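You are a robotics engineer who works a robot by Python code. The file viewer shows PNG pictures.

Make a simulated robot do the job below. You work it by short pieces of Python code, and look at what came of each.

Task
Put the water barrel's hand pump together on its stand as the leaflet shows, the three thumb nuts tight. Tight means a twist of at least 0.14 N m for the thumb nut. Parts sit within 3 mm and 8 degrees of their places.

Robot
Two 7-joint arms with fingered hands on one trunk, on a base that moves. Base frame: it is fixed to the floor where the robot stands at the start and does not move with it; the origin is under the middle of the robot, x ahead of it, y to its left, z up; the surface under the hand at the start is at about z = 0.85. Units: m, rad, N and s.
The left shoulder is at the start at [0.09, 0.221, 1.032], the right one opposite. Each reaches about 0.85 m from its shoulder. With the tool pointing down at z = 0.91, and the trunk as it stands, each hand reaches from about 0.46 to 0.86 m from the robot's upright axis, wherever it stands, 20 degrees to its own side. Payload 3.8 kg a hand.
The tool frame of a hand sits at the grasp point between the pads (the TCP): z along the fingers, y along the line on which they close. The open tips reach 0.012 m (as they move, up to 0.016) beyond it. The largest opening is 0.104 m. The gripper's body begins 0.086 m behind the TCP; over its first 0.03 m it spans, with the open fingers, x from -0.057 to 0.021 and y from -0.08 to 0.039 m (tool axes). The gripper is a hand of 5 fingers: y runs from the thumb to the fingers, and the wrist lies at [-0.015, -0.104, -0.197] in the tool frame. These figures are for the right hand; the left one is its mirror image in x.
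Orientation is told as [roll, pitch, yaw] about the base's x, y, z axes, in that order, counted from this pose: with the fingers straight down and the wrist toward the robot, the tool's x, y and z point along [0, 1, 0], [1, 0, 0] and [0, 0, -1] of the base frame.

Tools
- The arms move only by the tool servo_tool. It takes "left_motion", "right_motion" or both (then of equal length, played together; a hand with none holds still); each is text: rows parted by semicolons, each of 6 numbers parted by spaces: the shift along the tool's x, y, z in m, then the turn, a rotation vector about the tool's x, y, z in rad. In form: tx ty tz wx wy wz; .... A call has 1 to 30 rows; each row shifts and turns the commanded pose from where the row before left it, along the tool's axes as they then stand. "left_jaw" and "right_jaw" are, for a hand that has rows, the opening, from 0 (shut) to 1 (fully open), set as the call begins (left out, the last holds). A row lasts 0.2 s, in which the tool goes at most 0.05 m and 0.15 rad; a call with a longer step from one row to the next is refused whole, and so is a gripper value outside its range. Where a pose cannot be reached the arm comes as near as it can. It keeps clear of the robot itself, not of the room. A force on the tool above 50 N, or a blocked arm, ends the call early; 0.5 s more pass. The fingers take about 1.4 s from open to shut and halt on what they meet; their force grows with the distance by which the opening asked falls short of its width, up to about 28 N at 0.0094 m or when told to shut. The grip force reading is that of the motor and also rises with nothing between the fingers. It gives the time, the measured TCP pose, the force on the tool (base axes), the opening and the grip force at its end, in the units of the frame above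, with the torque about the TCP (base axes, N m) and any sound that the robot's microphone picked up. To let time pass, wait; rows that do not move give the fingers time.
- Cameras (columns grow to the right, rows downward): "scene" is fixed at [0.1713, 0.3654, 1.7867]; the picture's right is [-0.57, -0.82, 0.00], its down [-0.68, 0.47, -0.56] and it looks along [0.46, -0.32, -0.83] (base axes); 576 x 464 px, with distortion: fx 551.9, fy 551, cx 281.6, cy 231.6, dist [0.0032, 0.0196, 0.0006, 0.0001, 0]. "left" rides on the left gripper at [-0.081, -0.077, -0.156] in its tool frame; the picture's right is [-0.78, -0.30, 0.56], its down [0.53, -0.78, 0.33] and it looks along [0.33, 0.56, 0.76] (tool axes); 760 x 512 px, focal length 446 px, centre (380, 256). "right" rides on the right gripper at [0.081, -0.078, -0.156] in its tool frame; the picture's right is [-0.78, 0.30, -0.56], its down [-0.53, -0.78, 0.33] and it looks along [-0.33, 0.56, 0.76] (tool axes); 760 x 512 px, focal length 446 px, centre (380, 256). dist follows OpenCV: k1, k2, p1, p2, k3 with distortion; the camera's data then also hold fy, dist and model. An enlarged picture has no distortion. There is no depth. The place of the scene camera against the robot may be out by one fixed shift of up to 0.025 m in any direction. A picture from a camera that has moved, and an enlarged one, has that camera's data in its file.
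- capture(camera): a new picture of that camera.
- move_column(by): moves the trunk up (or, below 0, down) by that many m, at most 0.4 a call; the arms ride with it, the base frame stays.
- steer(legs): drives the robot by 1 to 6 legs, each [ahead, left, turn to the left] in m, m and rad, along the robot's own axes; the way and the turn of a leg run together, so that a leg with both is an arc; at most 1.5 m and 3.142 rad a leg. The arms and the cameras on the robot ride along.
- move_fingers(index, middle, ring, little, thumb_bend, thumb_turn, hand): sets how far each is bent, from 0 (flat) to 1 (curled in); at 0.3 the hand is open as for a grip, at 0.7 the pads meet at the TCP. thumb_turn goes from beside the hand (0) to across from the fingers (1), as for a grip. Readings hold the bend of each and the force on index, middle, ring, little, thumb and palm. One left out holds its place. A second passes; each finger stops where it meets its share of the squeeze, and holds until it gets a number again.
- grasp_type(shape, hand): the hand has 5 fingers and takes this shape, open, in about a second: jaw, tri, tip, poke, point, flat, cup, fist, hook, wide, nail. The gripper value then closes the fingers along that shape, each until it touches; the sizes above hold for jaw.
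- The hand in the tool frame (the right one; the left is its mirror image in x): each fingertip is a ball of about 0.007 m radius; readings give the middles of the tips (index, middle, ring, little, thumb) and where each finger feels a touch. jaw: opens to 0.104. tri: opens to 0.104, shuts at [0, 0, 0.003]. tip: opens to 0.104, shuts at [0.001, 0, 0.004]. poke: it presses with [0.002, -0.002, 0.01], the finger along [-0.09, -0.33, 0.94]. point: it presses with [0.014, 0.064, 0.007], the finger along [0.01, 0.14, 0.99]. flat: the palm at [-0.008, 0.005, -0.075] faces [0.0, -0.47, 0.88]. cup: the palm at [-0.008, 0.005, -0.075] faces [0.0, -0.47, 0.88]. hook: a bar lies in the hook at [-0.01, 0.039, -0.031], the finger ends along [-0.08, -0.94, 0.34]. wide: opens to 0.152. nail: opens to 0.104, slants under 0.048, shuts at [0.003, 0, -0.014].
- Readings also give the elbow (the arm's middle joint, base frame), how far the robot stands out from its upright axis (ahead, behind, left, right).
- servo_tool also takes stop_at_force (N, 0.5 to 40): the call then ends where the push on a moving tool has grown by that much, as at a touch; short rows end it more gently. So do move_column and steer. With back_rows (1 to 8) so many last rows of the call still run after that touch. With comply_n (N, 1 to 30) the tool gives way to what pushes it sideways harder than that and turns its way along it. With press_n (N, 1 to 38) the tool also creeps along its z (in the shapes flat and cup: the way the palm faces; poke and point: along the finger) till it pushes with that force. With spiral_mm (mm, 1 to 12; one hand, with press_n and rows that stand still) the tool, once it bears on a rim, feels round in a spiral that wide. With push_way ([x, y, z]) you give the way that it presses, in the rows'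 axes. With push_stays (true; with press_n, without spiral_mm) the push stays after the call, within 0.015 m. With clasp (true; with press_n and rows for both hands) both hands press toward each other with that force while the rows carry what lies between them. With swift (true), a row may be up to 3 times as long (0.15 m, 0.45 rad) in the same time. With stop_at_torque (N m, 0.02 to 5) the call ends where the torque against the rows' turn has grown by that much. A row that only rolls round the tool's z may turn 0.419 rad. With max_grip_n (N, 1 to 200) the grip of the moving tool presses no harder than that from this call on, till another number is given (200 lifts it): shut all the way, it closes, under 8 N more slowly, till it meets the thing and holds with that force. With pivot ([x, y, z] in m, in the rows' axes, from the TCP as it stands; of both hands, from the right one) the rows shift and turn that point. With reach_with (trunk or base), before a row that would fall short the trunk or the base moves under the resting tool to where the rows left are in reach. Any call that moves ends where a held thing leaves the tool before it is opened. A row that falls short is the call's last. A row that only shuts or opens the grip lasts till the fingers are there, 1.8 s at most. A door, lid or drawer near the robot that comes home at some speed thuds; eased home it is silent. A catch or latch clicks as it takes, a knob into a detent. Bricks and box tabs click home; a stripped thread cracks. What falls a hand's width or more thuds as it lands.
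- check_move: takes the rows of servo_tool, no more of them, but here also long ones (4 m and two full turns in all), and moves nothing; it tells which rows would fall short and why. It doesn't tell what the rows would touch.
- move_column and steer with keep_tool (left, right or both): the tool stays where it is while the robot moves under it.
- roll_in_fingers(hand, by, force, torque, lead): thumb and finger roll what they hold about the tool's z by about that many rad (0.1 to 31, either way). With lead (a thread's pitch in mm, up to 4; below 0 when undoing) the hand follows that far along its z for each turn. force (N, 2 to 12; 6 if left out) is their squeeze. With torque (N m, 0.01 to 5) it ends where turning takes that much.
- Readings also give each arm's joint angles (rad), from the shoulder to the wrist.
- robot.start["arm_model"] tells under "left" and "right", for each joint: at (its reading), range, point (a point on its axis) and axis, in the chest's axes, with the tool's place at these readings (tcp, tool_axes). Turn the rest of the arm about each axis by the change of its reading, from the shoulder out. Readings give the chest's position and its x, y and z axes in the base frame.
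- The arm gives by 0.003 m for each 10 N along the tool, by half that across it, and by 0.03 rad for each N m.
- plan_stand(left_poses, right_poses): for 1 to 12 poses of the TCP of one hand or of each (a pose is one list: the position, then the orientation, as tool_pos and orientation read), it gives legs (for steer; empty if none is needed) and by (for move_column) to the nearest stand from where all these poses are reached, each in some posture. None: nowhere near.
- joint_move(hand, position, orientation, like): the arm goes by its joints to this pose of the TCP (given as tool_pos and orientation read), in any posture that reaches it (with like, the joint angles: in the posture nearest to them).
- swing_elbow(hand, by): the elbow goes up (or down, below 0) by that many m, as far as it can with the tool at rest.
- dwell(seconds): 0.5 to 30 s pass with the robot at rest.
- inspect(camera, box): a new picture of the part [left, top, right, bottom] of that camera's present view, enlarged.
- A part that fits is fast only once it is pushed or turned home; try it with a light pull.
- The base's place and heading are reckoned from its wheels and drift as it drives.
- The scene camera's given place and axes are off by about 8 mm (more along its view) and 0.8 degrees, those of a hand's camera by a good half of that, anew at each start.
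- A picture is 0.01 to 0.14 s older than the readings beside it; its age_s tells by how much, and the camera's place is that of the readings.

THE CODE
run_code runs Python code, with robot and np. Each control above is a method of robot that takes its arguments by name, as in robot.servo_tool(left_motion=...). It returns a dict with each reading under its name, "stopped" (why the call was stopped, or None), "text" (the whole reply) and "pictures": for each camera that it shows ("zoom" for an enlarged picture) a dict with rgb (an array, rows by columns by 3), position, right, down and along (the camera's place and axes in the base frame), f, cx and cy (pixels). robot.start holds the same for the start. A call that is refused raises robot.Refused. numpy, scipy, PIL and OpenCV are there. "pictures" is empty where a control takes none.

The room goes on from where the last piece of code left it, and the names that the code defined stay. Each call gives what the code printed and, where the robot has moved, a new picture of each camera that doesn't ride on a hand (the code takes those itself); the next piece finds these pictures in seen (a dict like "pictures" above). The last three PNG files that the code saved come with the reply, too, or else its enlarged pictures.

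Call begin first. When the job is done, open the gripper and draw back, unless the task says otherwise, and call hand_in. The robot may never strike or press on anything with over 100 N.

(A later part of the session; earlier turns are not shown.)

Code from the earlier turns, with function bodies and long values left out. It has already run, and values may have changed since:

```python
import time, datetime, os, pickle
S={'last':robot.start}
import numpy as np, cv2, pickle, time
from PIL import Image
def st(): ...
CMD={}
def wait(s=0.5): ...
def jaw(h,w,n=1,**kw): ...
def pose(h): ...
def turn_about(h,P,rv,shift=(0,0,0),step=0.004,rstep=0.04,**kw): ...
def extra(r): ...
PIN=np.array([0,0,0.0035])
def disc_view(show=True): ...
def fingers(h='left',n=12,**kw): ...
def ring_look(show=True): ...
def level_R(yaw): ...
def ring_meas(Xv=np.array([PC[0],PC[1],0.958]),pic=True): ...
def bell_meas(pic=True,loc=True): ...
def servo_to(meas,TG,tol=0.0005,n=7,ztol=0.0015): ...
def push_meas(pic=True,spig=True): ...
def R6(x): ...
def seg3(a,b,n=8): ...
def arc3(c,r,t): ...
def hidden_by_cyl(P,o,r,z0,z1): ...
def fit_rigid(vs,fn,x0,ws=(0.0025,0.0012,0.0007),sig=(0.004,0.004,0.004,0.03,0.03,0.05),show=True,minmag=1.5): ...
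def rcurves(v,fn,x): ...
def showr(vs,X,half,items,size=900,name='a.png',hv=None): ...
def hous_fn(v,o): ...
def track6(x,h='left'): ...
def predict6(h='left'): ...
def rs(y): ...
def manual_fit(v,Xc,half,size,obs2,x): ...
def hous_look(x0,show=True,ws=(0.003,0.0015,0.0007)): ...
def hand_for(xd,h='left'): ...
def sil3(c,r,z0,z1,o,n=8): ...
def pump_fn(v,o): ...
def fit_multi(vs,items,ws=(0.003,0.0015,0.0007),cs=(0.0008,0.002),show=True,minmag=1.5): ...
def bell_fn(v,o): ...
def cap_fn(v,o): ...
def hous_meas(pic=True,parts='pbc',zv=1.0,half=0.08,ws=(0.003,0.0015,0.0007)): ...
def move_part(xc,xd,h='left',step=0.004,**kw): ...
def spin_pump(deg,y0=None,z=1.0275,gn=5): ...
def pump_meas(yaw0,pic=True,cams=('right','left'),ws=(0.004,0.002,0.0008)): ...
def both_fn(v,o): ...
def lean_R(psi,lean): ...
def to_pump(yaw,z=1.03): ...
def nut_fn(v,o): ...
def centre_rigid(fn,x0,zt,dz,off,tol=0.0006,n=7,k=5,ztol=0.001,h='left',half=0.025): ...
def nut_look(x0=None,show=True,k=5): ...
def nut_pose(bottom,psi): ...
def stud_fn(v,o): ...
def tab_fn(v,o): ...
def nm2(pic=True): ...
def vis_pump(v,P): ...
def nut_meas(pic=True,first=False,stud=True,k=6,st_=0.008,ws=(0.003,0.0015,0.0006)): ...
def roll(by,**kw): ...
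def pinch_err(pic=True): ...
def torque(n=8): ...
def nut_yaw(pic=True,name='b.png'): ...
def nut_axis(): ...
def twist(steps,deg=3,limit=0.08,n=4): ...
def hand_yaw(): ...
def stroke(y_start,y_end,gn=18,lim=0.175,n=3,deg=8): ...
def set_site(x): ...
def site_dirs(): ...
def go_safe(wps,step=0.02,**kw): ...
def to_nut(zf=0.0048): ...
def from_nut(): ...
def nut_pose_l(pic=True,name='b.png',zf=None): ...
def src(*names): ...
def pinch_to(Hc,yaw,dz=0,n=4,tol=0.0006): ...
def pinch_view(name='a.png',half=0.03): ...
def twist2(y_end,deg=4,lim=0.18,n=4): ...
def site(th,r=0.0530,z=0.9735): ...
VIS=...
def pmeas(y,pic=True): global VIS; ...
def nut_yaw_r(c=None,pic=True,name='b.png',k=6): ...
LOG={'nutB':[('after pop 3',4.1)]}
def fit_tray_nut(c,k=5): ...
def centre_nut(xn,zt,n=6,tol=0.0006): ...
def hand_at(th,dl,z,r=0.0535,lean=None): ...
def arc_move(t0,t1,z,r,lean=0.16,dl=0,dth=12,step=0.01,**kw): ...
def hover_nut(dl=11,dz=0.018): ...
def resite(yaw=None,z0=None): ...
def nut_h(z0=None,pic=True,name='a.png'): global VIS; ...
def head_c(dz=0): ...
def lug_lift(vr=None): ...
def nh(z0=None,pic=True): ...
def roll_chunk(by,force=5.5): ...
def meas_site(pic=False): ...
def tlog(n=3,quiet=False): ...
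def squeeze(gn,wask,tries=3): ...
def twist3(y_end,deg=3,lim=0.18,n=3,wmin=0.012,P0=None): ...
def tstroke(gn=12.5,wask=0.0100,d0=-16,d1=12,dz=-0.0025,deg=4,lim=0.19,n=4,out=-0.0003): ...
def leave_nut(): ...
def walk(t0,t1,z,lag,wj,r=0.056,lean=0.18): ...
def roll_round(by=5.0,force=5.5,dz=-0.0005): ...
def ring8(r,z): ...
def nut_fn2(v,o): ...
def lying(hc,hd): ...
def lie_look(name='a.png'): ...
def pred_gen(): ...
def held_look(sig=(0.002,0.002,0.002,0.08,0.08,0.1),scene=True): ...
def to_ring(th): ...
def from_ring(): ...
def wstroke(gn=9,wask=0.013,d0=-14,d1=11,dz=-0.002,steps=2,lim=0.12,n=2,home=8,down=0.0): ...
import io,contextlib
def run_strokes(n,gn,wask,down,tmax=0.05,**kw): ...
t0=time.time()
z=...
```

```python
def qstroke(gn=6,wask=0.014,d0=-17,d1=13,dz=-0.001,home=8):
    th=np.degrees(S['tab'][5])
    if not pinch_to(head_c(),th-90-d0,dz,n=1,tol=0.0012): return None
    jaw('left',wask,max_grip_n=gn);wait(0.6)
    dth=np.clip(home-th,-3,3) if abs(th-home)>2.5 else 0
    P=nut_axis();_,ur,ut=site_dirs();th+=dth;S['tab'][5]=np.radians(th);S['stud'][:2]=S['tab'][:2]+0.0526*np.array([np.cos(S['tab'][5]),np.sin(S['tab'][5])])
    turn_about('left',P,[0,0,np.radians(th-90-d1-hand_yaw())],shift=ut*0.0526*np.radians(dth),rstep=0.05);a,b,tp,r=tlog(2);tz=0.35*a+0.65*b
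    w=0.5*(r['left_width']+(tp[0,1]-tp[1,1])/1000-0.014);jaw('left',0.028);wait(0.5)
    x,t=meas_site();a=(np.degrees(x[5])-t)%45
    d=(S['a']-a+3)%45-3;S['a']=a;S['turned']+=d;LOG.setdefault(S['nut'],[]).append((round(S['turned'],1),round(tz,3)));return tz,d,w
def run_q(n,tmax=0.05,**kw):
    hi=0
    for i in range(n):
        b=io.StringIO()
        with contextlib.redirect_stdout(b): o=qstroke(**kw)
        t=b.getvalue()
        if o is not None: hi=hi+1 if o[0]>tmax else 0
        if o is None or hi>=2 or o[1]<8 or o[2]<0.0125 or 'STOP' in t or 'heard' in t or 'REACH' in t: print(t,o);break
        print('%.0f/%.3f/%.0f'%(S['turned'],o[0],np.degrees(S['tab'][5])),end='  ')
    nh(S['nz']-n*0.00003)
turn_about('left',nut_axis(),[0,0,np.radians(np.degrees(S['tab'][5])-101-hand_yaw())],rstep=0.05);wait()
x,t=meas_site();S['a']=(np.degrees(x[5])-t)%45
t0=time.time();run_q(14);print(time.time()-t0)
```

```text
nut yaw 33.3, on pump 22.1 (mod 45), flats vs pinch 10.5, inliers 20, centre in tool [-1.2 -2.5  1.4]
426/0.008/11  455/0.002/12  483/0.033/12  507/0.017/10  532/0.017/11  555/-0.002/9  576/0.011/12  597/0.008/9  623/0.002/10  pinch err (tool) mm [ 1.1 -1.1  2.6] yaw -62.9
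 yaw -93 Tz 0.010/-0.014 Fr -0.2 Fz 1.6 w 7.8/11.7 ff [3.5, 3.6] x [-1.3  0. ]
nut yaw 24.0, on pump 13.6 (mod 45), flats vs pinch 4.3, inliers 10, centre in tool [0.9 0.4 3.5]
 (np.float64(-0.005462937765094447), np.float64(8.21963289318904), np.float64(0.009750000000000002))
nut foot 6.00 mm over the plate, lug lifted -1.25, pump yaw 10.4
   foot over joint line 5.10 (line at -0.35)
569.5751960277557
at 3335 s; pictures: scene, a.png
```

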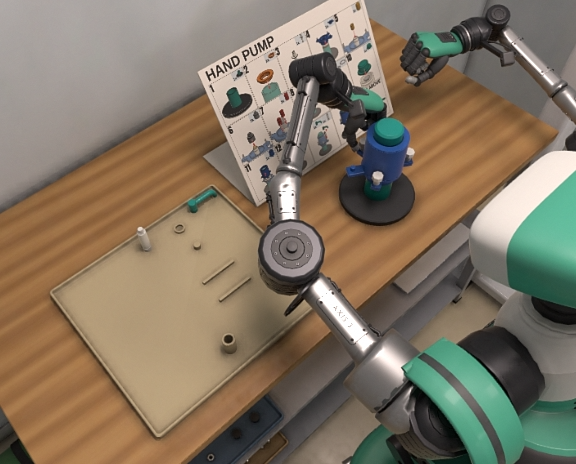

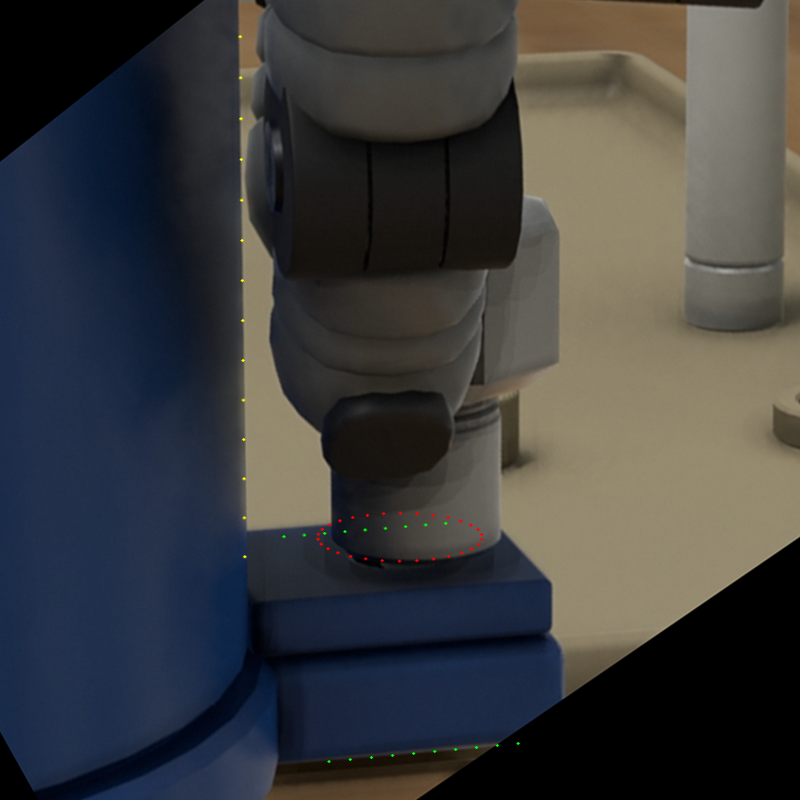

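```python
def run_q(n,tmax=0.045,**kw):
    hi=0;lo=0
    for i in range(n):
        b=io.StringIO()
        with contextlib.redirect_stdout(b): o=qstroke(**kw)
        t=b.getvalue()
        if o is not None: hi=hi+1 if o[0]>tmax else 0;lo=lo+1 if (o[1]<8 or o[2]<0.0125) else 0
        if o is None or hi>=2 or lo>=2 or abs(np.degrees(S['tab'][5])-9)>8 or 'STOP' in t or 'heard' in t or 'REACH' in t: print(t,o);break
        print('%.0f/%.3f/%.0f'%(S['turned'],o[0],np.degrees(S['tab'][5])),end='  ')
    nh(S['nz']-n*0.00003)
S['lift']=-0.0004
t0=time.time();run_q(16,gn=6.5,dz=-0.0015);print(time.time()-t0)
```

```text
659/0.004/11  688/0.037/10  698/0.024/12  726/0.010/11  753/0.019/10  780/0.028/10  808/0.020/12  836/0.021/10  863/0.040/13  893/0.032/12  920/0.023/10  941/0.014/12  966/0.010/12  995/0.019/10  1022/0.005/13  1049/0.027/12  nut foot 4.70 mm over the plate, lug lifted -0.32, pump yaw 12.2
   foot over joint line 4.23 (line at 0.15)
801.2894370555878
at 3527 s; pictures: scene, a.png
```

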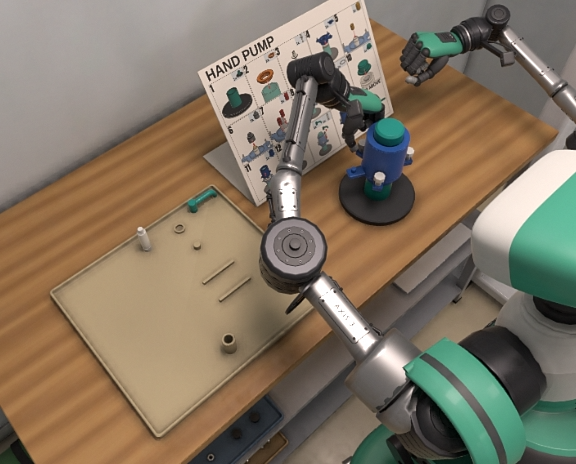

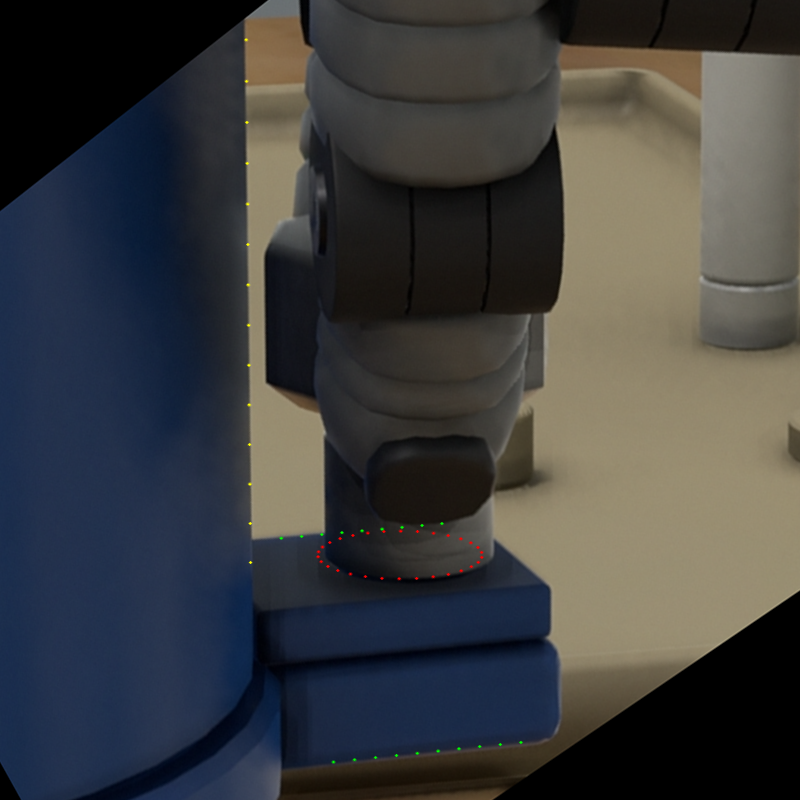

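```python
t0=time.time();run_q(10,tmax=0.05,gn=9,wask=0.012,dz=-0.002);print(time.time()-t0)
```

```text
1078/0.008/11  1107/0.034/11  1137/0.019/10  1162/0.033/11  1186/0.044/8  1185/0.027/8  1193/0.081/8  1193/0.031/8  1209/0.078/9  pinch err (tool) mm [0.3 1.3 3.2] yaw -64.6
OFF COMMAND [-3.2  7.2  1.9]
 yaw -94 Tz 0.085/0.094 Fr -0.4 Fz 0.8 w 14.8/15.8 ff [7.7, 7.7] x [-1.  -1.4]
nut yaw 19.4, on pump 10.7 (mod 45), flats vs pinch 1.1, inliers 19, centre in tool [ 2.  -1.7  1.1]
 (np.float64(0.09077481299292979), np.float64(11.382442994993713), np.float64(0.015300000000000001))
nut foot 4.65 mm over the plate, lug lifted -1.21, pump yaw 10.1
   foot over joint line 3.89 (line at -0.45)
365.158433675766
at 3656 s; pictures: scene, a.png
```

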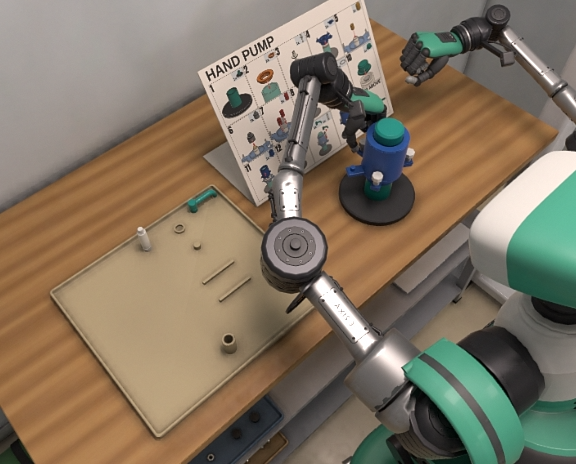

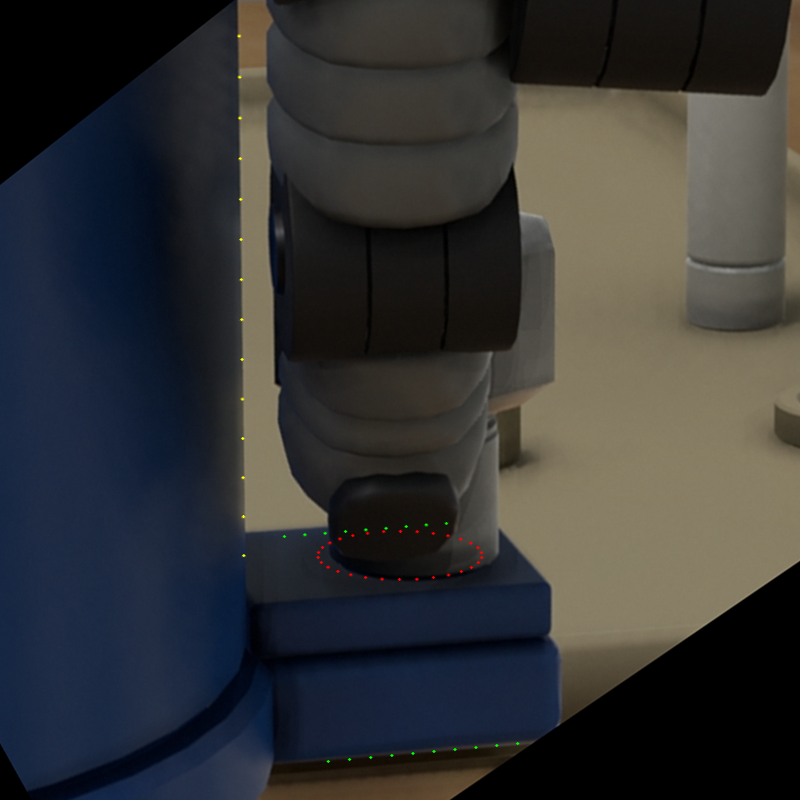

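```python
S['lift']=-0.0004
for i in range(3):
    o=tstroke(gn=12,d0=-16,d1=12,out=0.0012,deg=5.6 if i==0 else 4,n=4)
    if o is None or o[0]>0.175 or o[2]<0.012: break
```

```text
pinch err (tool) mm [-0.6 -0.1  3.7] yaw -63.8
 yaw -64 Tz -0.020/0.019 Fr 0.4 Fz -0.1 w 15.5/16.7 ff [11.3, 10.9] x [-1.  -0.5]
 yaw -69 Tz 0.020/0.027 Fr -0.1 Fz -0.1 w 15.7/16.8 ff [11.9, 11.1] x [-1.  -0.6]
      pose err r 0.7 z 0.9
 yaw -75 Tz 0.092/0.081 Fr -0.3 Fz -0.0 w 15.7/16.7 ff [12.6, 11.0] x [ 0.1 -1.8]
      pose err r -1.4 z 0.6
 yaw -81 Tz 0.095/0.110 Fr 0.0 Fz 0.1 w 15.7/16.7 ff [12.9, 10.7] x [ 0.1 -1.8]
      pose err r -0.5 z 0.1
 yaw -86 Tz 0.128/0.113 Fr 0.4 Fz -0.1 w 14.1/16.3 ff [12.3, 10.3] x [-0.2  1.2]
      pose err r 0.4 z 0.3
 yaw -92 Tz 0.143/0.154 Fr 0.6 Fz 0.2 w 14.2/16.4 ff [12.7, 9.5] x [-0.2  0.3]
      pose err r -0.3 z 0.7
nut yaw 4.3, on pump 39.2 (mod 45), flats vs pinch -16.4, inliers 24, centre in tool [-0.6  0.6  1.2]
== turned 15 (sum 1236) peak torque 0.150 site 10.2
pinch err (tool) mm [-0.5  0.3  3.7] yaw -63.9
   weak squeeze [10.4 10. ]
 yaw -64 Tz 0.000/0.004 Fr 0.2 Fz 0.4 w 14.0/14.9 ff [11.3, 11.2] x [-1.  -0.2]
 yaw -68 Tz 0.037/0.055 Fr 1.0 Fz 1.0 w 14.0/16.6 ff [12.0, 10.6] x [-0.7 -0.9]
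      pose err r 1.4 z -0.6
 yaw -72 Tz 0.082/0.061 Fr -0.8 Fz 0.1 w 13.9/16.8 ff [12.2, 11.1] x [-0.7 -0.5]
      pose err r -0.5 z -0.4
 yaw -76 Tz 0.122/0.109 Fr -0.6 Fz 0.6 w 13.6/16.5 ff [11.3, 10.2] x [ 0.6 -0.5]
      pose err r 0.7 z -0.4
 yaw -80 Tz 0.095/0.097 Fr -0.9 Fz 0.1 w 13.5/17.1 ff [11.3, 9.2] x [-0.4  0.3]
      pose err r -1.2 z 0.3
 yaw -84 Tz 0.133/0.134 Fr 1.6 Fz 1.2 w 15.0/16.9 ff [12.1, 9.7] x [-2.4 -1. ]
      pose err r -1.3 z 0.1
 yaw -88 Tz 0.133/0.166 Fr 2.5 Fz 1.0 w 15.1/15.8 ff [12.6, 9.8] x [-2.4 -0.8]
      pose err r -0.6 z -0.4
 yaw -92 Tz 0.140/0.111 Fr 2.8 Fz 1.3 w 15.1/16.3 ff [12.0, 10.5] x [-2.4 -1.3]
      pose err r -1.5 z -0.5
nut yaw 1.5, on pump 36.3 (mod 45), flats vs pinch -19.3, inliers 21, centre in tool [-1.   0.2  1.7]
== turned 2 (sum 1238) peak torque 0.154 site 9.6
pinch err (tool) mm [-0.1  0.8  5.7] yaw -64.3
 yaw -64 Tz 0.015/0.027 Fr 0.3 Fz 0.2 w 16.2/16.1 ff [10.9, 10.8] x [-0.7 -0.3]
 yaw -68 Tz 0.045/0.024 Fr 0.8 Fz 0.8 w 16.0/15.8 ff [11.3, 10.7] x [-0.2 -0.9]
      pose err r -0.5 z -1.8
 yaw -72 Tz 0.065/0.064 Fr 0.3 Fz 1.0 w 15.7/16.0 ff [11.8, 10.4] x [-0.2 -0.9]
      pose err r -1.8 z -0.5
 yaw -76 Tz 0.143/0.119 Fr 1.1 Fz 1.9 w 15.5/15.7 ff [13.0, 10.3] x [ 0.4 -1.6]
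      pose err r -1.6 z -0.3
 yaw -80 Tz 0.155/0.152 Fr 3.7 Fz 1.9 w 16.0/16.5 ff [13.7, 8.9] x [0.4 0. ]
      pose err r -1.2 z -1.2
 yaw -84 Tz 0.143/0.128 Fr 4.2 Fz 3.5 w 16.1/16.1 ff [14.0, 10.0] x [0.4 0.2]
      pose err r -1.1 z -0.8
 yaw -88 Tz 0.160/0.149 Fr 5.0 Fz 3.6 w 17.2/15.8 ff [14.3, 9.9] x [ 0.4 -1.9]
      pose err r -0.0 z 0.0
 yaw -92 Tz 0.147/0.172 Fr 4.5 Fz 3.6 w 16.8/15.5 ff [13.0, 9.6] x [ 0.  -1.9]
      pose err r 0.2 z 0.0
nut yaw 41.8, on pump 32.3 (mod 45), flats vs pinch 20.7, inliers 25, centre in tool [-2.8 -1.1  4.1]
== turned 7 (sum 1245) peak torque 0.164 site 12.1
at 3753 s; pictures: scene, 5022_zoom.png, 5076_zoom.png, 5129_zoom.png
```

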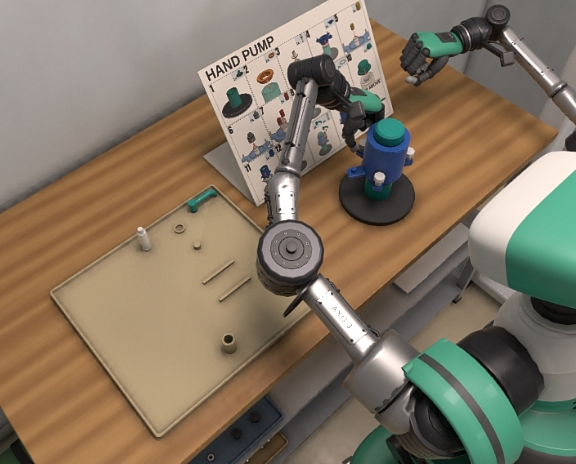

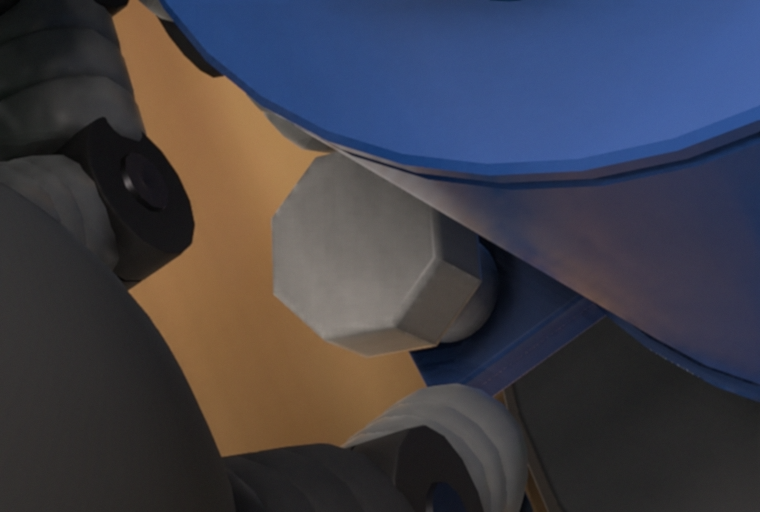

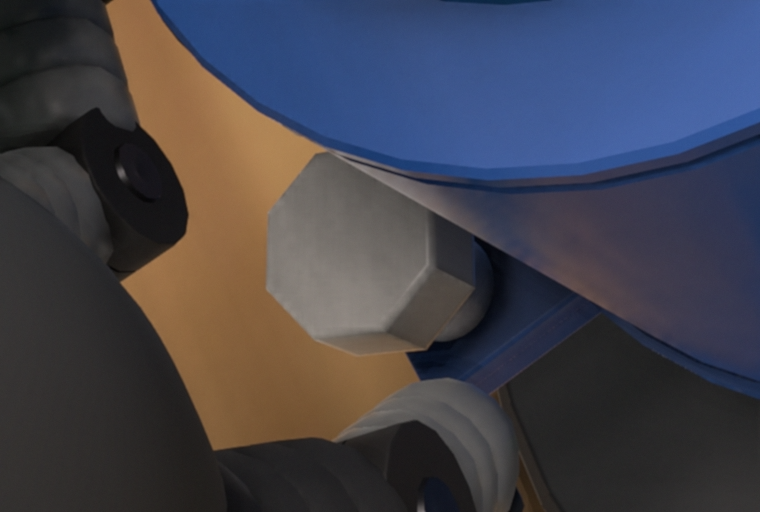

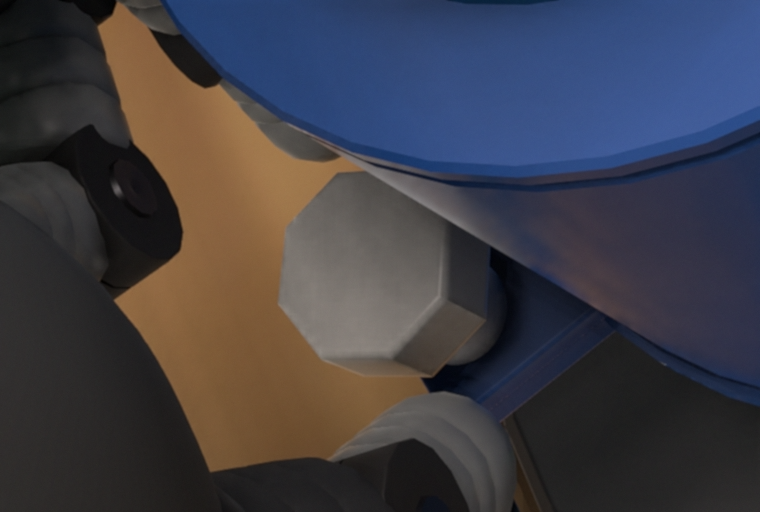

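```python
def exact_angle():
    """lift the open hand, measure pump and nut headings"""
    p,R=CMD['left'];th=np.degrees(S['tab'][5]);_,ur,ut=site_dirs()
    go_safe([(head_c(0.02)+0.002*ur-R@PIN,R)],step=0.005,stop_at_force=2.5);wait()
    b=io.StringIO()
    with contextlib.redirect_stdout(b):
        X=pmeas(th,pic=False);S['dvr']=DVR0.copy();set_site(np.r_[X[:2]+[0.0003,-0.0003],0.95,0,0,X[5]]);S['srel']=[0.0528,0];nut_h(0.0047,pic=False);y=nut_yaw_r(pic=False);x,rl,ct=nut_pose_l(pic=False,zf=0.0047)
    t=0.5*np.degrees(X[5]+S['tab'][5]);a1=(y-t)%45;a2=(np.degrees(x[5])-t)%45;S['lift']=0.0;S['nz']=0.0047
    a=(a1+0.5*((a2-a1+22.5)%45-22.5))%45
    print('pump',np.round(X[:2],4),'heading %.1f; nut on pump: right %.1f left %.1f'%(t,a1,a2));S['a']=a;LOG.setdefault('exact',[]).append((S['nut'],round(a,1)));return a
DVR0=np.array([1.0,-0.3,-0.4,1.0,0.8,0.5])*1e-3;print(S['dvr'])
exact_angle()
```

```text
[-0.0006 -0.0025  0.0013 -0.004   0.0004 -0.004 ]
pump [ 0.6572 -0.1848] heading 12.9; nut on pump: right 29.1 left 29.1
at 3755 s; pictures: scene, 5137_zoom.png, 5138_zoom.png, 5139_zoom.png
```

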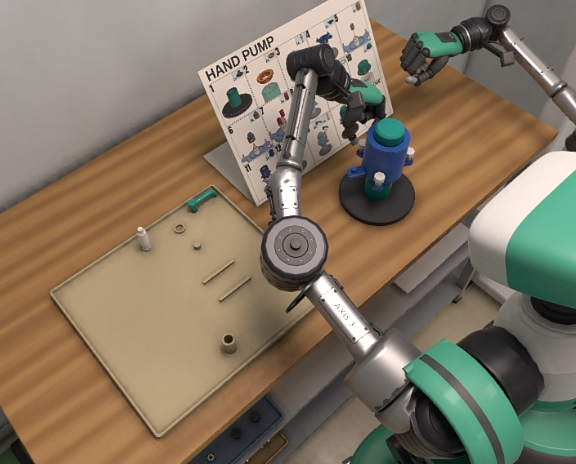

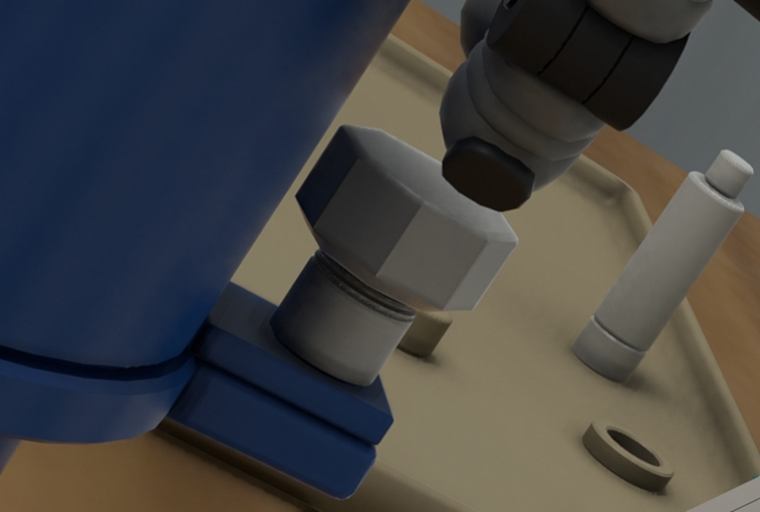

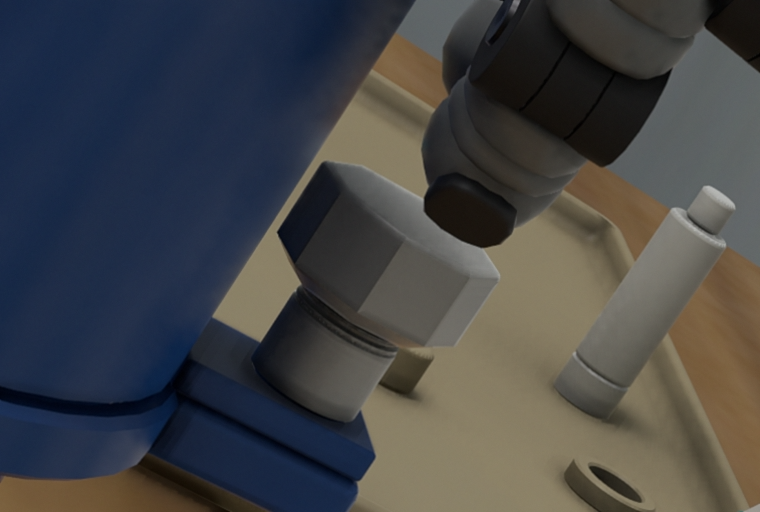

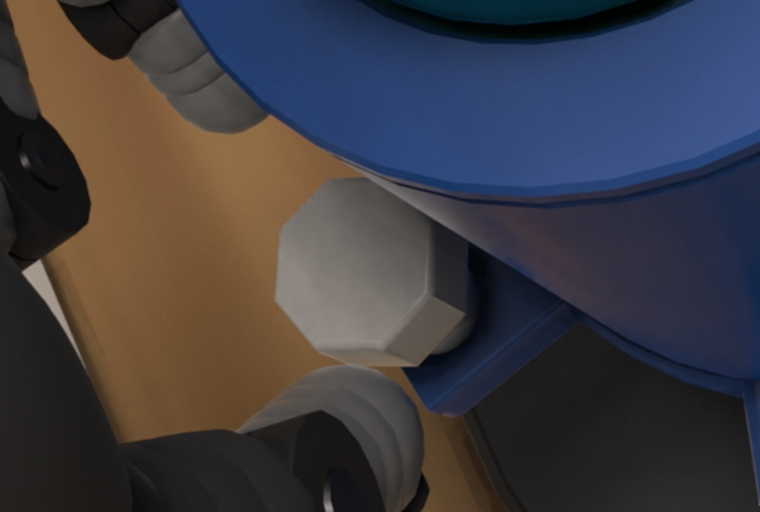

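```python
o=tstroke(gn=13.8,wask=0.009,d0=-15,d1=12,dz=-0.003,out=0.001,deg=5.4,n=4,lim=0.2)
exact_angle()
Image.fromarray(np.zeros((8,8,3),np.uint8)).save('a.png')
```

```text
pinch err (tool) mm [-0.5  0.1  4.3] yaw -62.1
   weak squeeze [11.1 10.6]
   weak squeeze [11.5 11.4]
 yaw -62 Tz 0.060/0.044 Fr 1.3 Fz 1.2 w 16.8/15.0 ff [13.1, 11.8] x [-1.8  0.4]
 yaw -68 Tz 0.040/0.062 Fr 0.9 Fz -0.2 w 17.5/14.7 ff [13.0, 11.1] x [-1.8 -0.6]
      pose err r -0.1 z -1.7
 yaw -73 Tz 0.110/0.082 Fr 2.1 Fz 0.9 w 17.5/15.4 ff [13.0, 11.4] x [-0.1 -0.6]
      pose err r 0.8 z -0.7
 yaw -78 Tz 0.155/0.133 Fr 2.1 Fz 1.2 w 17.1/15.4 ff [13.5, 11.0] x [-1.1 -0.6]
      pose err r -0.8 z 0.9
 yaw -84 Tz 0.168/0.177 Fr 2.7 Fz 1.2 w 16.8/15.2 ff [13.5, 10.8] x [-2.8  0.1]
      pose err r -0.4 z 0.8
 yaw -89 Tz 0.180/0.192 Fr 3.7 Fz 1.7 w 16.5/15.2 ff [13.9, 11.0] x [-2.8 -1.4]
      pose err r 0.0 z -0.2
nut yaw 31.8, on pump 18.9 (mod 45), flats vs pinch 7.8, inliers 24, centre in tool [-1.1  1.3  1.9]
== turned 10 (sum 1255) peak torque 0.188 site 12.9
pump [ 0.6576 -0.1844] heading 13.3; nut on pump: right 18.9 left 20.9
at 3794 s; pictures: scene, a.png
```

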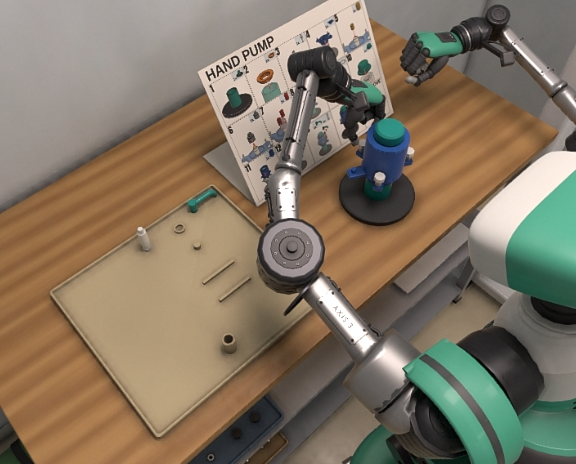

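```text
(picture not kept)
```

```python
def next_nut(name,target=11):
    th=np.degrees(S['tab'][5]);go_safe([hand_at(th,0,1.0,0.063,0.16)],step=0.006,stop_at_force=2.5)
    ok=walk(th+120,target,0.972,7.5,0.032,r=0.054,lean=0.14);wait()
    if not ok: return False
    X=pmeas(target,pic=True);set_site(np.r_[X[:2],0.95,0,0,X[5]]);S['nz']=0.0047;S['lift']=0;S['nut']=name;S['turned']=0
    jaw('left',0.03,max_grip_n=12);hover_nut(dz=0.02);wait();return exact_angle()
next_nut('B')
```

```text
True left pos [ 0.7113 -0.1851  0.9747] rpy [-0.141  0.006 -1.551] F [-0.1, -0.1, 0.8] T [0.01, -0.01, 0.02] w 0.0338 grip 0.1 ff [0.0, 0.0, 0.0, 0.1, 0.4, 0.1] stop=None
r 0 bot:0.31(23) sil:0.11(23) tab0:0.28(24) tab2:0.28(25) capb:0.21(8) stud0:0.14(12) stud2:0.34(6)
l 0 bot:0.32(23) sil:0.04(19) tab0:0.07(17) tab1:0.34(10) capb:0.10(15) hole:0.27(16) captop:0.27(13) stud0:0.28(11)
right dv [ 1.4 -0.1 -1.   1.  -0.   1.8]
left dv [-0.1 -0.1  0.5  1.2 -1.4  0.5]
pump [ 0.6581 -0.1842  0.9503  0.0013 -0.0012] yaw 12.25
pump [ 0.6581 -0.185 ] heading 13.1; nut on pump: right 15.7 left 16.2
at 3835 s; pictures: scene, a.png
```

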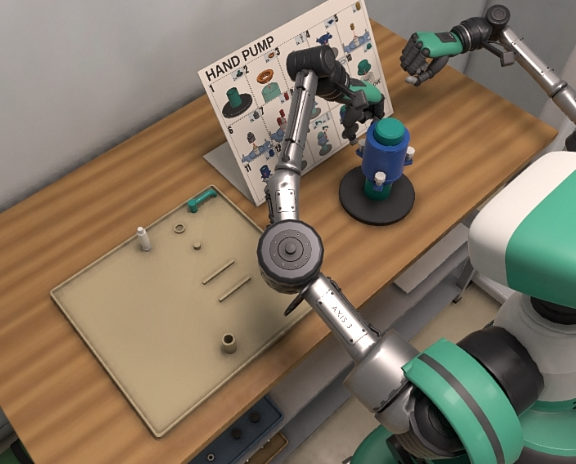

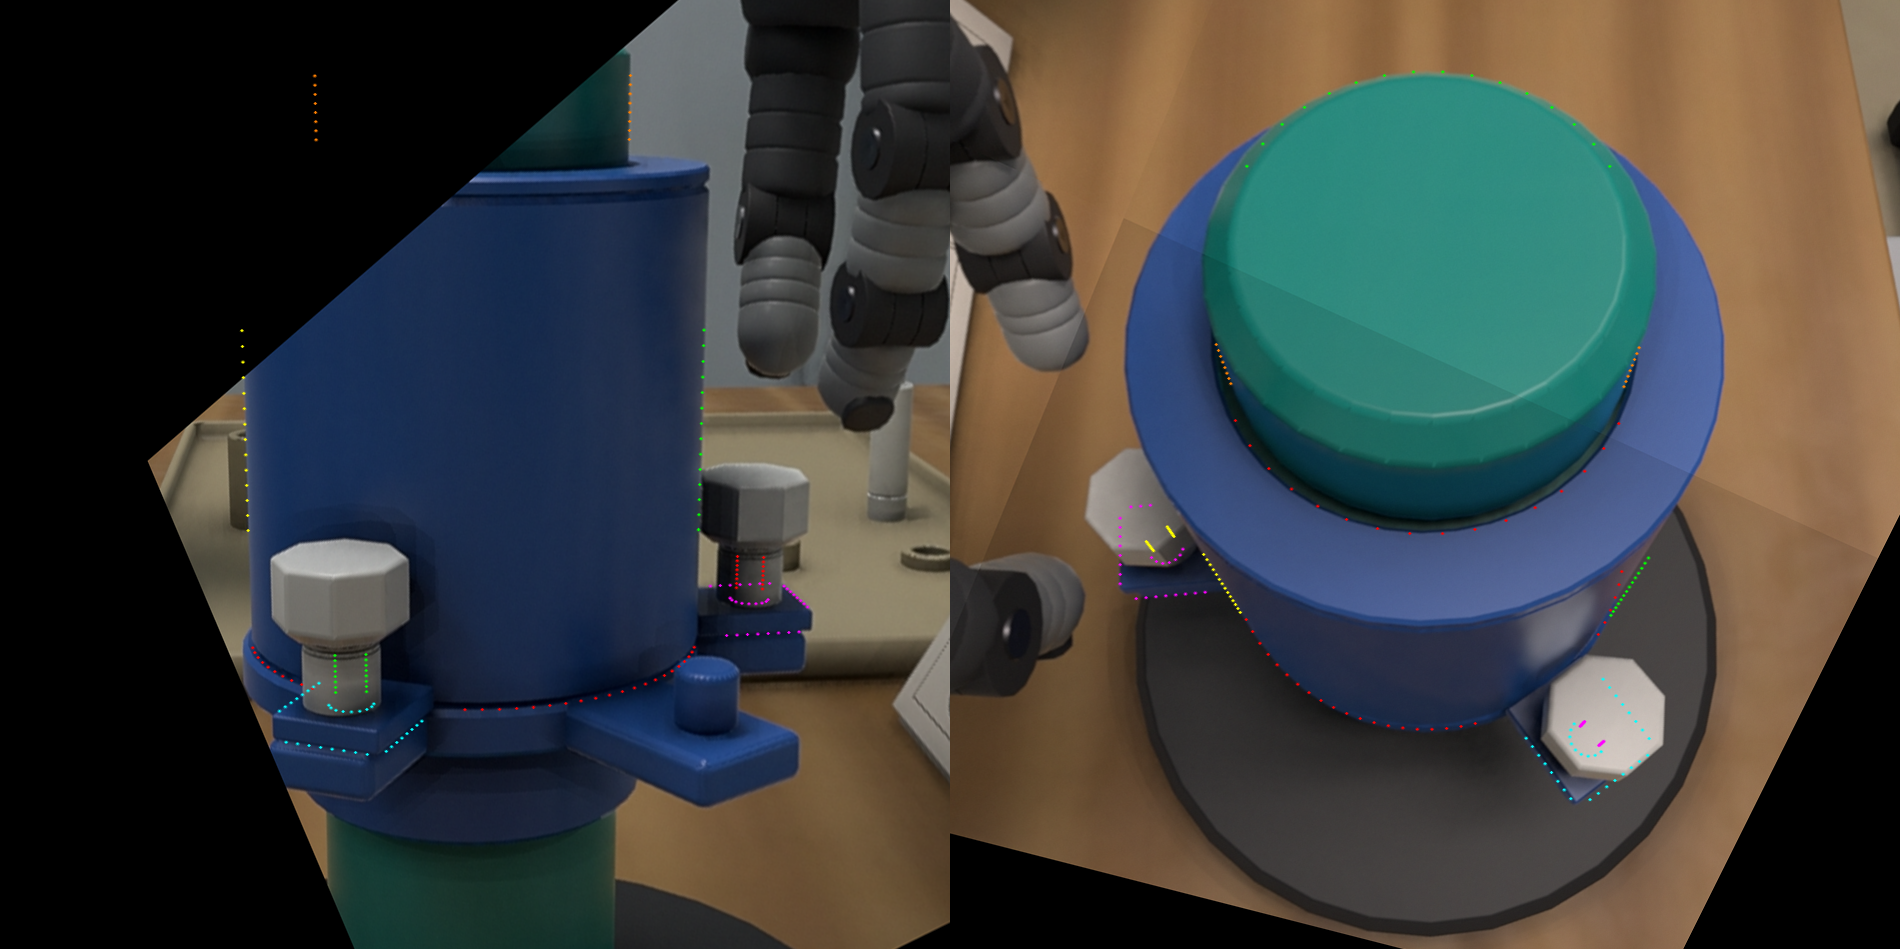

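```python
nut_yaw_r(name='a.png')
o=tstroke(gn=13.5,wask=0.009,d0=-15,d1=12,dz=-0.003,out=-0.0003,deg=5.4,n=4,lim=0.19)
exact_angle()
```

```text
nut yaw 28.8, on pump 15.7 (mod 45), side offset -1.2 mm
pinch err (tool) mm [-0.2  0.   3.1] yaw -61.8
   weak squeeze [11.6 11.2]
 yaw -62 Tz 0.005/0.002 Fr 1.0 Fz 0.3 w 14.0/15.7 ff [12.7, 12.5] x [ 0.2 -0.5]
 yaw -67 Tz 0.065/0.062 Fr 1.3 Fz 0.1 w 13.4/16.3 ff [13.4, 11.3] x [ 0.2 -0.5]
      pose err r -0.6 z 0.3
 yaw -73 Tz 0.108/0.110 Fr 1.1 Fz -0.3 w 13.3/16.3 ff [13.3, 11.0] x [ 0.2 -0.5]
      pose err r 0.8 z 0.3
 yaw -78 Tz 0.133/0.145 Fr 2.1 Fz 0.8 w 13.7/14.6 ff [14.0, 9.6] x [0.2 1. ]
      pose err r -1.2 z 0.2
 yaw -84 Tz 0.165/0.170 Fr 4.3 Fz 1.3 w 14.1/14.3 ff [15.5, 10.3] x [-1.  -0.5]
      pose err r -1.9 z 0.5
 yaw -89 Tz 0.150/0.164 Fr 7.7 Fz 4.1 w 14.0/14.4 ff [15.0, 10.0] x [-1.   1.2]
      pose err r -0.6 z -1.5
nut yaw 29.9, on pump 16.9 (mod 45), flats vs pinch 5.6, inliers 19, centre in tool [-3.6  2.   3.8]
== turned -1 (sum -1) peak torque 0.168 site 12.7
pump [ 0.6582 -0.1845] heading 16.3; nut on pump: right 13.2 left 13.0
at 3871 s; pictures: scene, a.png
```

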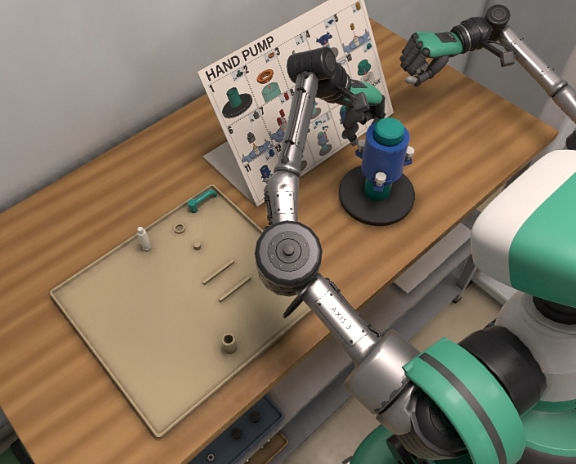

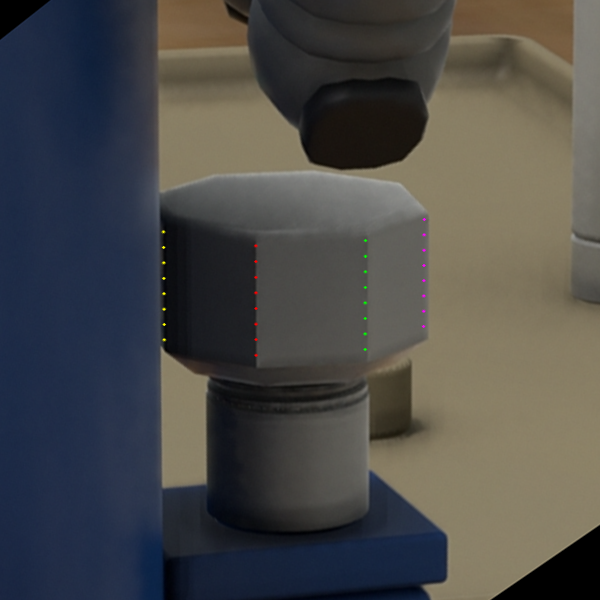

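```python
def side_off():
    b=io.StringIO()
    with contextlib.redirect_stdout(b): nut_yaw_r(pic=False)
    return float(b.getvalue().split('side offset')[1].split('mm')[0])/1000
def twist3(y_end,deg=3,lim=0.18,n=3,wmin=0.012,P0=None):
    tz=0;best=0;sh=np.zeros(3);th,ur,ut=site_dirs()
    while hand_yaw()>y_end+0.5:
        d=min(deg,hand_yaw()-y_end)
        turn_about('left',nut_axis(),[0,0,-np.radians(d)],shift=sh,rstep=0.03);a,b,tp,r=tlog(n);tz=0.5*a+0.5*b;best=max(best,tz)
        if P0 is not None:
            p,R=pose('left');e=P0-(p+R@np.array([0,0,0.0037]));sh=0.35*((e@ur)*ur+[0,0,e[2]])
        if tz>lim or r['left_width']<wmin or abs(tp[:,0]).max()>5 or (best>0.12 and tz<best-0.035) or abs(S['fr'])>4.5: break
    return best
so=side_off();print(so)
o=tstroke(gn=13.5,wask=0.009,d0=-15,d1=12,dz=-0.003,out=so,deg=5.4,n=4,lim=0.19)
exact_angle();Image.fromarray(np.zeros((8,8,3),np.uint8)).save('a.png')
```

```text
-0.0005
pinch err (tool) mm [0.  0.1 4. ] yaw -58.9
 yaw -59 Tz 0.040/0.030 Fr 2.3 Fz -0.1 w 17.0/15.8 ff [12.8, 11.6] x [-0.8 -0.9]
 yaw -64 Tz 0.033/0.021 Fr 2.9 Fz 1.2 w 16.1/15.6 ff [12.2, 11.3] x [-0.8 -1.1]
 yaw -70 Tz 0.105/0.060 Fr 3.1 Fz 1.1 w 16.8/16.3 ff [12.9, 11.1] x [ 0.6 -0.6]
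 yaw -75 Tz 0.170/0.155 Fr 3.1 Fz 0.6 w 17.2/15.4 ff [14.4, 11.1] x [-2.2 -0.6]
 yaw -80 Tz 0.217/0.180 Fr 4.3 Fz 3.0 w 16.5/15.4 ff [14.9, 11.6] x [-2.2 -0.6]
nut yaw 26.3, on pump 10.0 (mod 45), flats vs pinch -1.6, inliers 16, centre in tool [ 0.7  0.4 -0.4]
== turned 2 (sum 1) peak torque 0.199 site 15.6
pump [ 0.6582 -0.1847] heading 14.0; nut on pump: right 10.5 left 12.6
at 3901 s; pictures: scene, a.png
```

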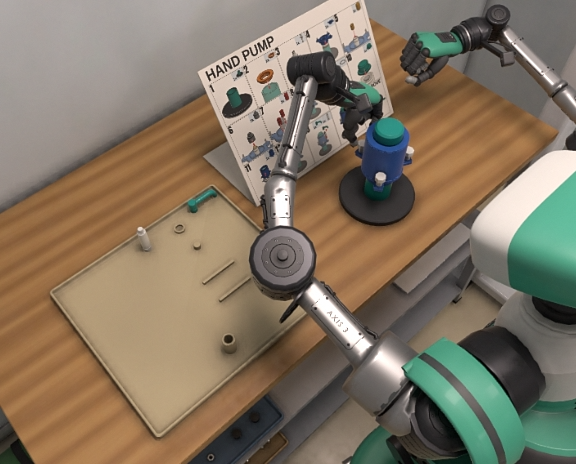

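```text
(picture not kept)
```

```python
next_nut('A',10);print(LOG['A'][-3:],LOG['exact'])
```

```text
True left pos [ 0.7108 -0.1854  0.9763] rpy [-0.144  0.001 -1.562] F [0.1, 0.5, 0.2] T [0.02, -0.02, 0.01] w 0.0300 grip 0.0 ff [0.1, 0.0, 0.0, 0.1, 0.4, 0.1] stop=None
r 0 bot:0.08(28) sil:0.38(24) tab0:0.47(25) tab2:0.50(13) capb:0.10(8) stud0:0.37(12) stud2:0.09(14)
l 0 bot:0.15(20) sil:0.08(26) tab0:0.41(11) tab1:0.36(9) capb:0.56(12) hole:0.15(16) captop:0.47(13) stud0:0.16(7)
right dv [ 1.   0.4 -0.6 -0.3  0.   1. ]
left dv [-1.5  1.1 -1.4 -2.6 -0.7  0.8]
pump [ 0.6575 -0.1853  0.9501 -0.0029 -0.004 ] yaw 6.08
pump [ 0.6578 -0.1852] heading 6.1; nut on pump: right 31.2 left 30.6
[(np.float64(405.5), np.float64(0.133)), (np.float64(408.6), np.float64(0.147)), ('right cam on pump', np.float64(29.959481125002107))] [('C', np.float64(29.1)), ('C', np.float64(19.9)), ('B', np.float64(15.9)), ('B', np.float64(13.1)), ('B', np.float64(11.5)), ('A', np.float64(30.9))]
at 3943 s; pictures: scene, a.png
```

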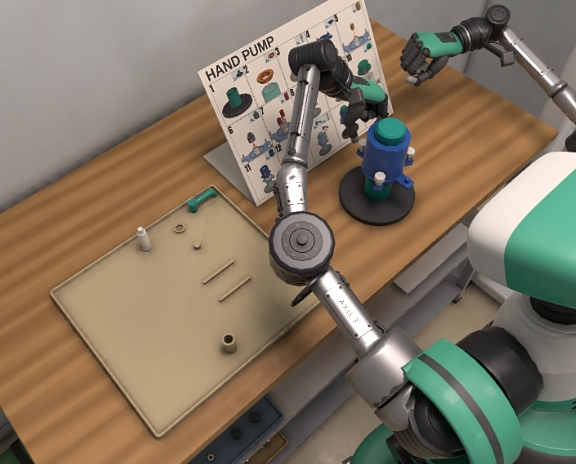

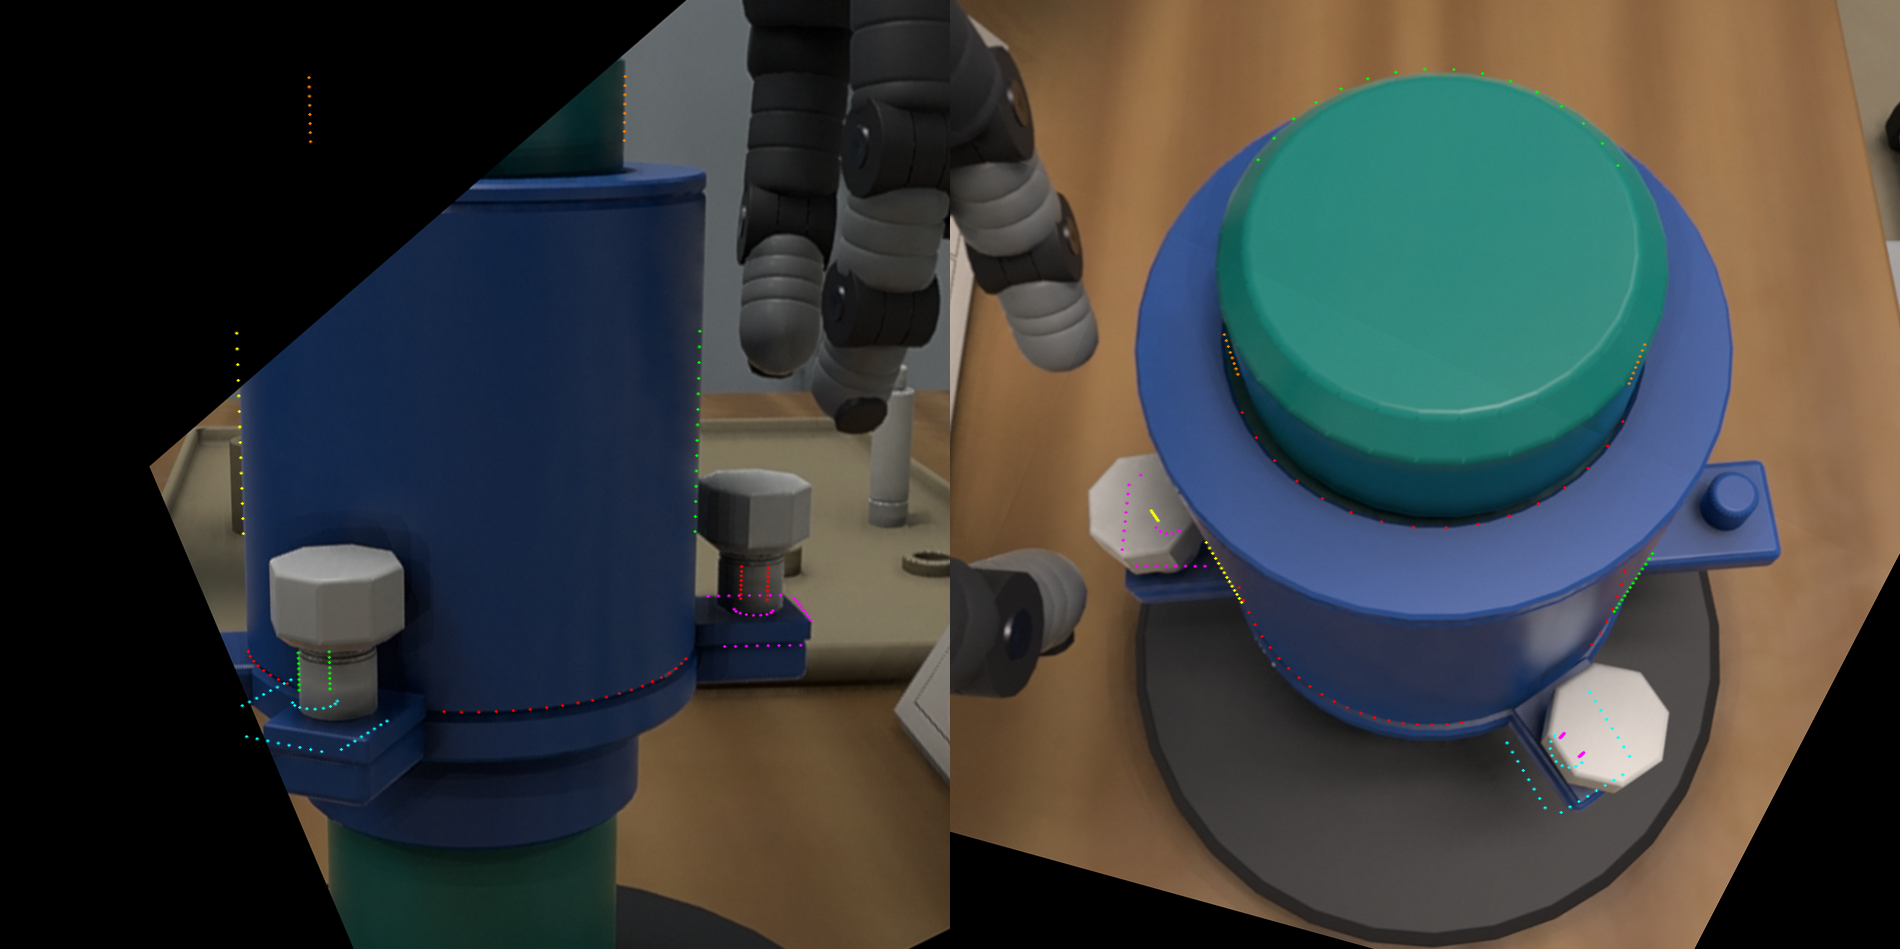

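```python
def pmeas(y,pic=True,ws=(0.003,0.0015,0.0008)):
    global VIS
    V0=VIS;VIS=None
    try: x=pump_meas(y,pic=pic,ws=ws)
    finally: VIS=V0
    return x
X=pmeas(11);set_site(np.r_[X[:2],0.95,0,0,X[5]]);hover_nut(dz=0.02);wait();exact_angle();X=pmeas(np.degrees(S['tab'][5]))
```

```text
r 0 bot:0.33(15) sil:0.15(24) tab0:0.09(27) tab2:0.14(27) stud0:0.29(14) stud2:0.53(5)
l 0 bot:0.18(25) sil:0.08(18) tab0:0.18(11) tab1:0.09(14) capb:0.24(16) hole:0.47(16) captop:0.35(5) stud0:0.46(8)
right dv [ 1.2 -0.1 -0.4  1.3  1.5 -0.3]
left dv [-0.5  0.9 -0.1  0.  -0.8  0.1]
pump [ 0.6577 -0.1851  0.9503  0.0023  0.0009] yaw 12.00
pump [ 0.6575 -0.1854] heading 12.4; nut on pump: right 25.1 left 25.4
r 0 bot:0.34(13) sil:0.10(24) tab0:0.17(26) tab2:0.17(21) capb:0.81(2) stud0:0.48(15) stud2:0.16(6)
l 0 bot:0.15(23) sil:0.03(17) tab0:0.34(10) tab1:0.15(12) capb:0.27(15) hole:0.42(8) captop:0.19(13) stud0:0.40(8) stud1:0.24(2)
right dv [ 1.1 -0.  -0.6  1.5  1.8 -0.5]
left dv [-0.6  1.6 -0.9 -1.6  0.7 -0.4]
pump [ 0.6576 -0.1855  0.9502 -0.0009 -0.0008] yaw 12.29
at 3945 s; pictures: scene, a.png
```

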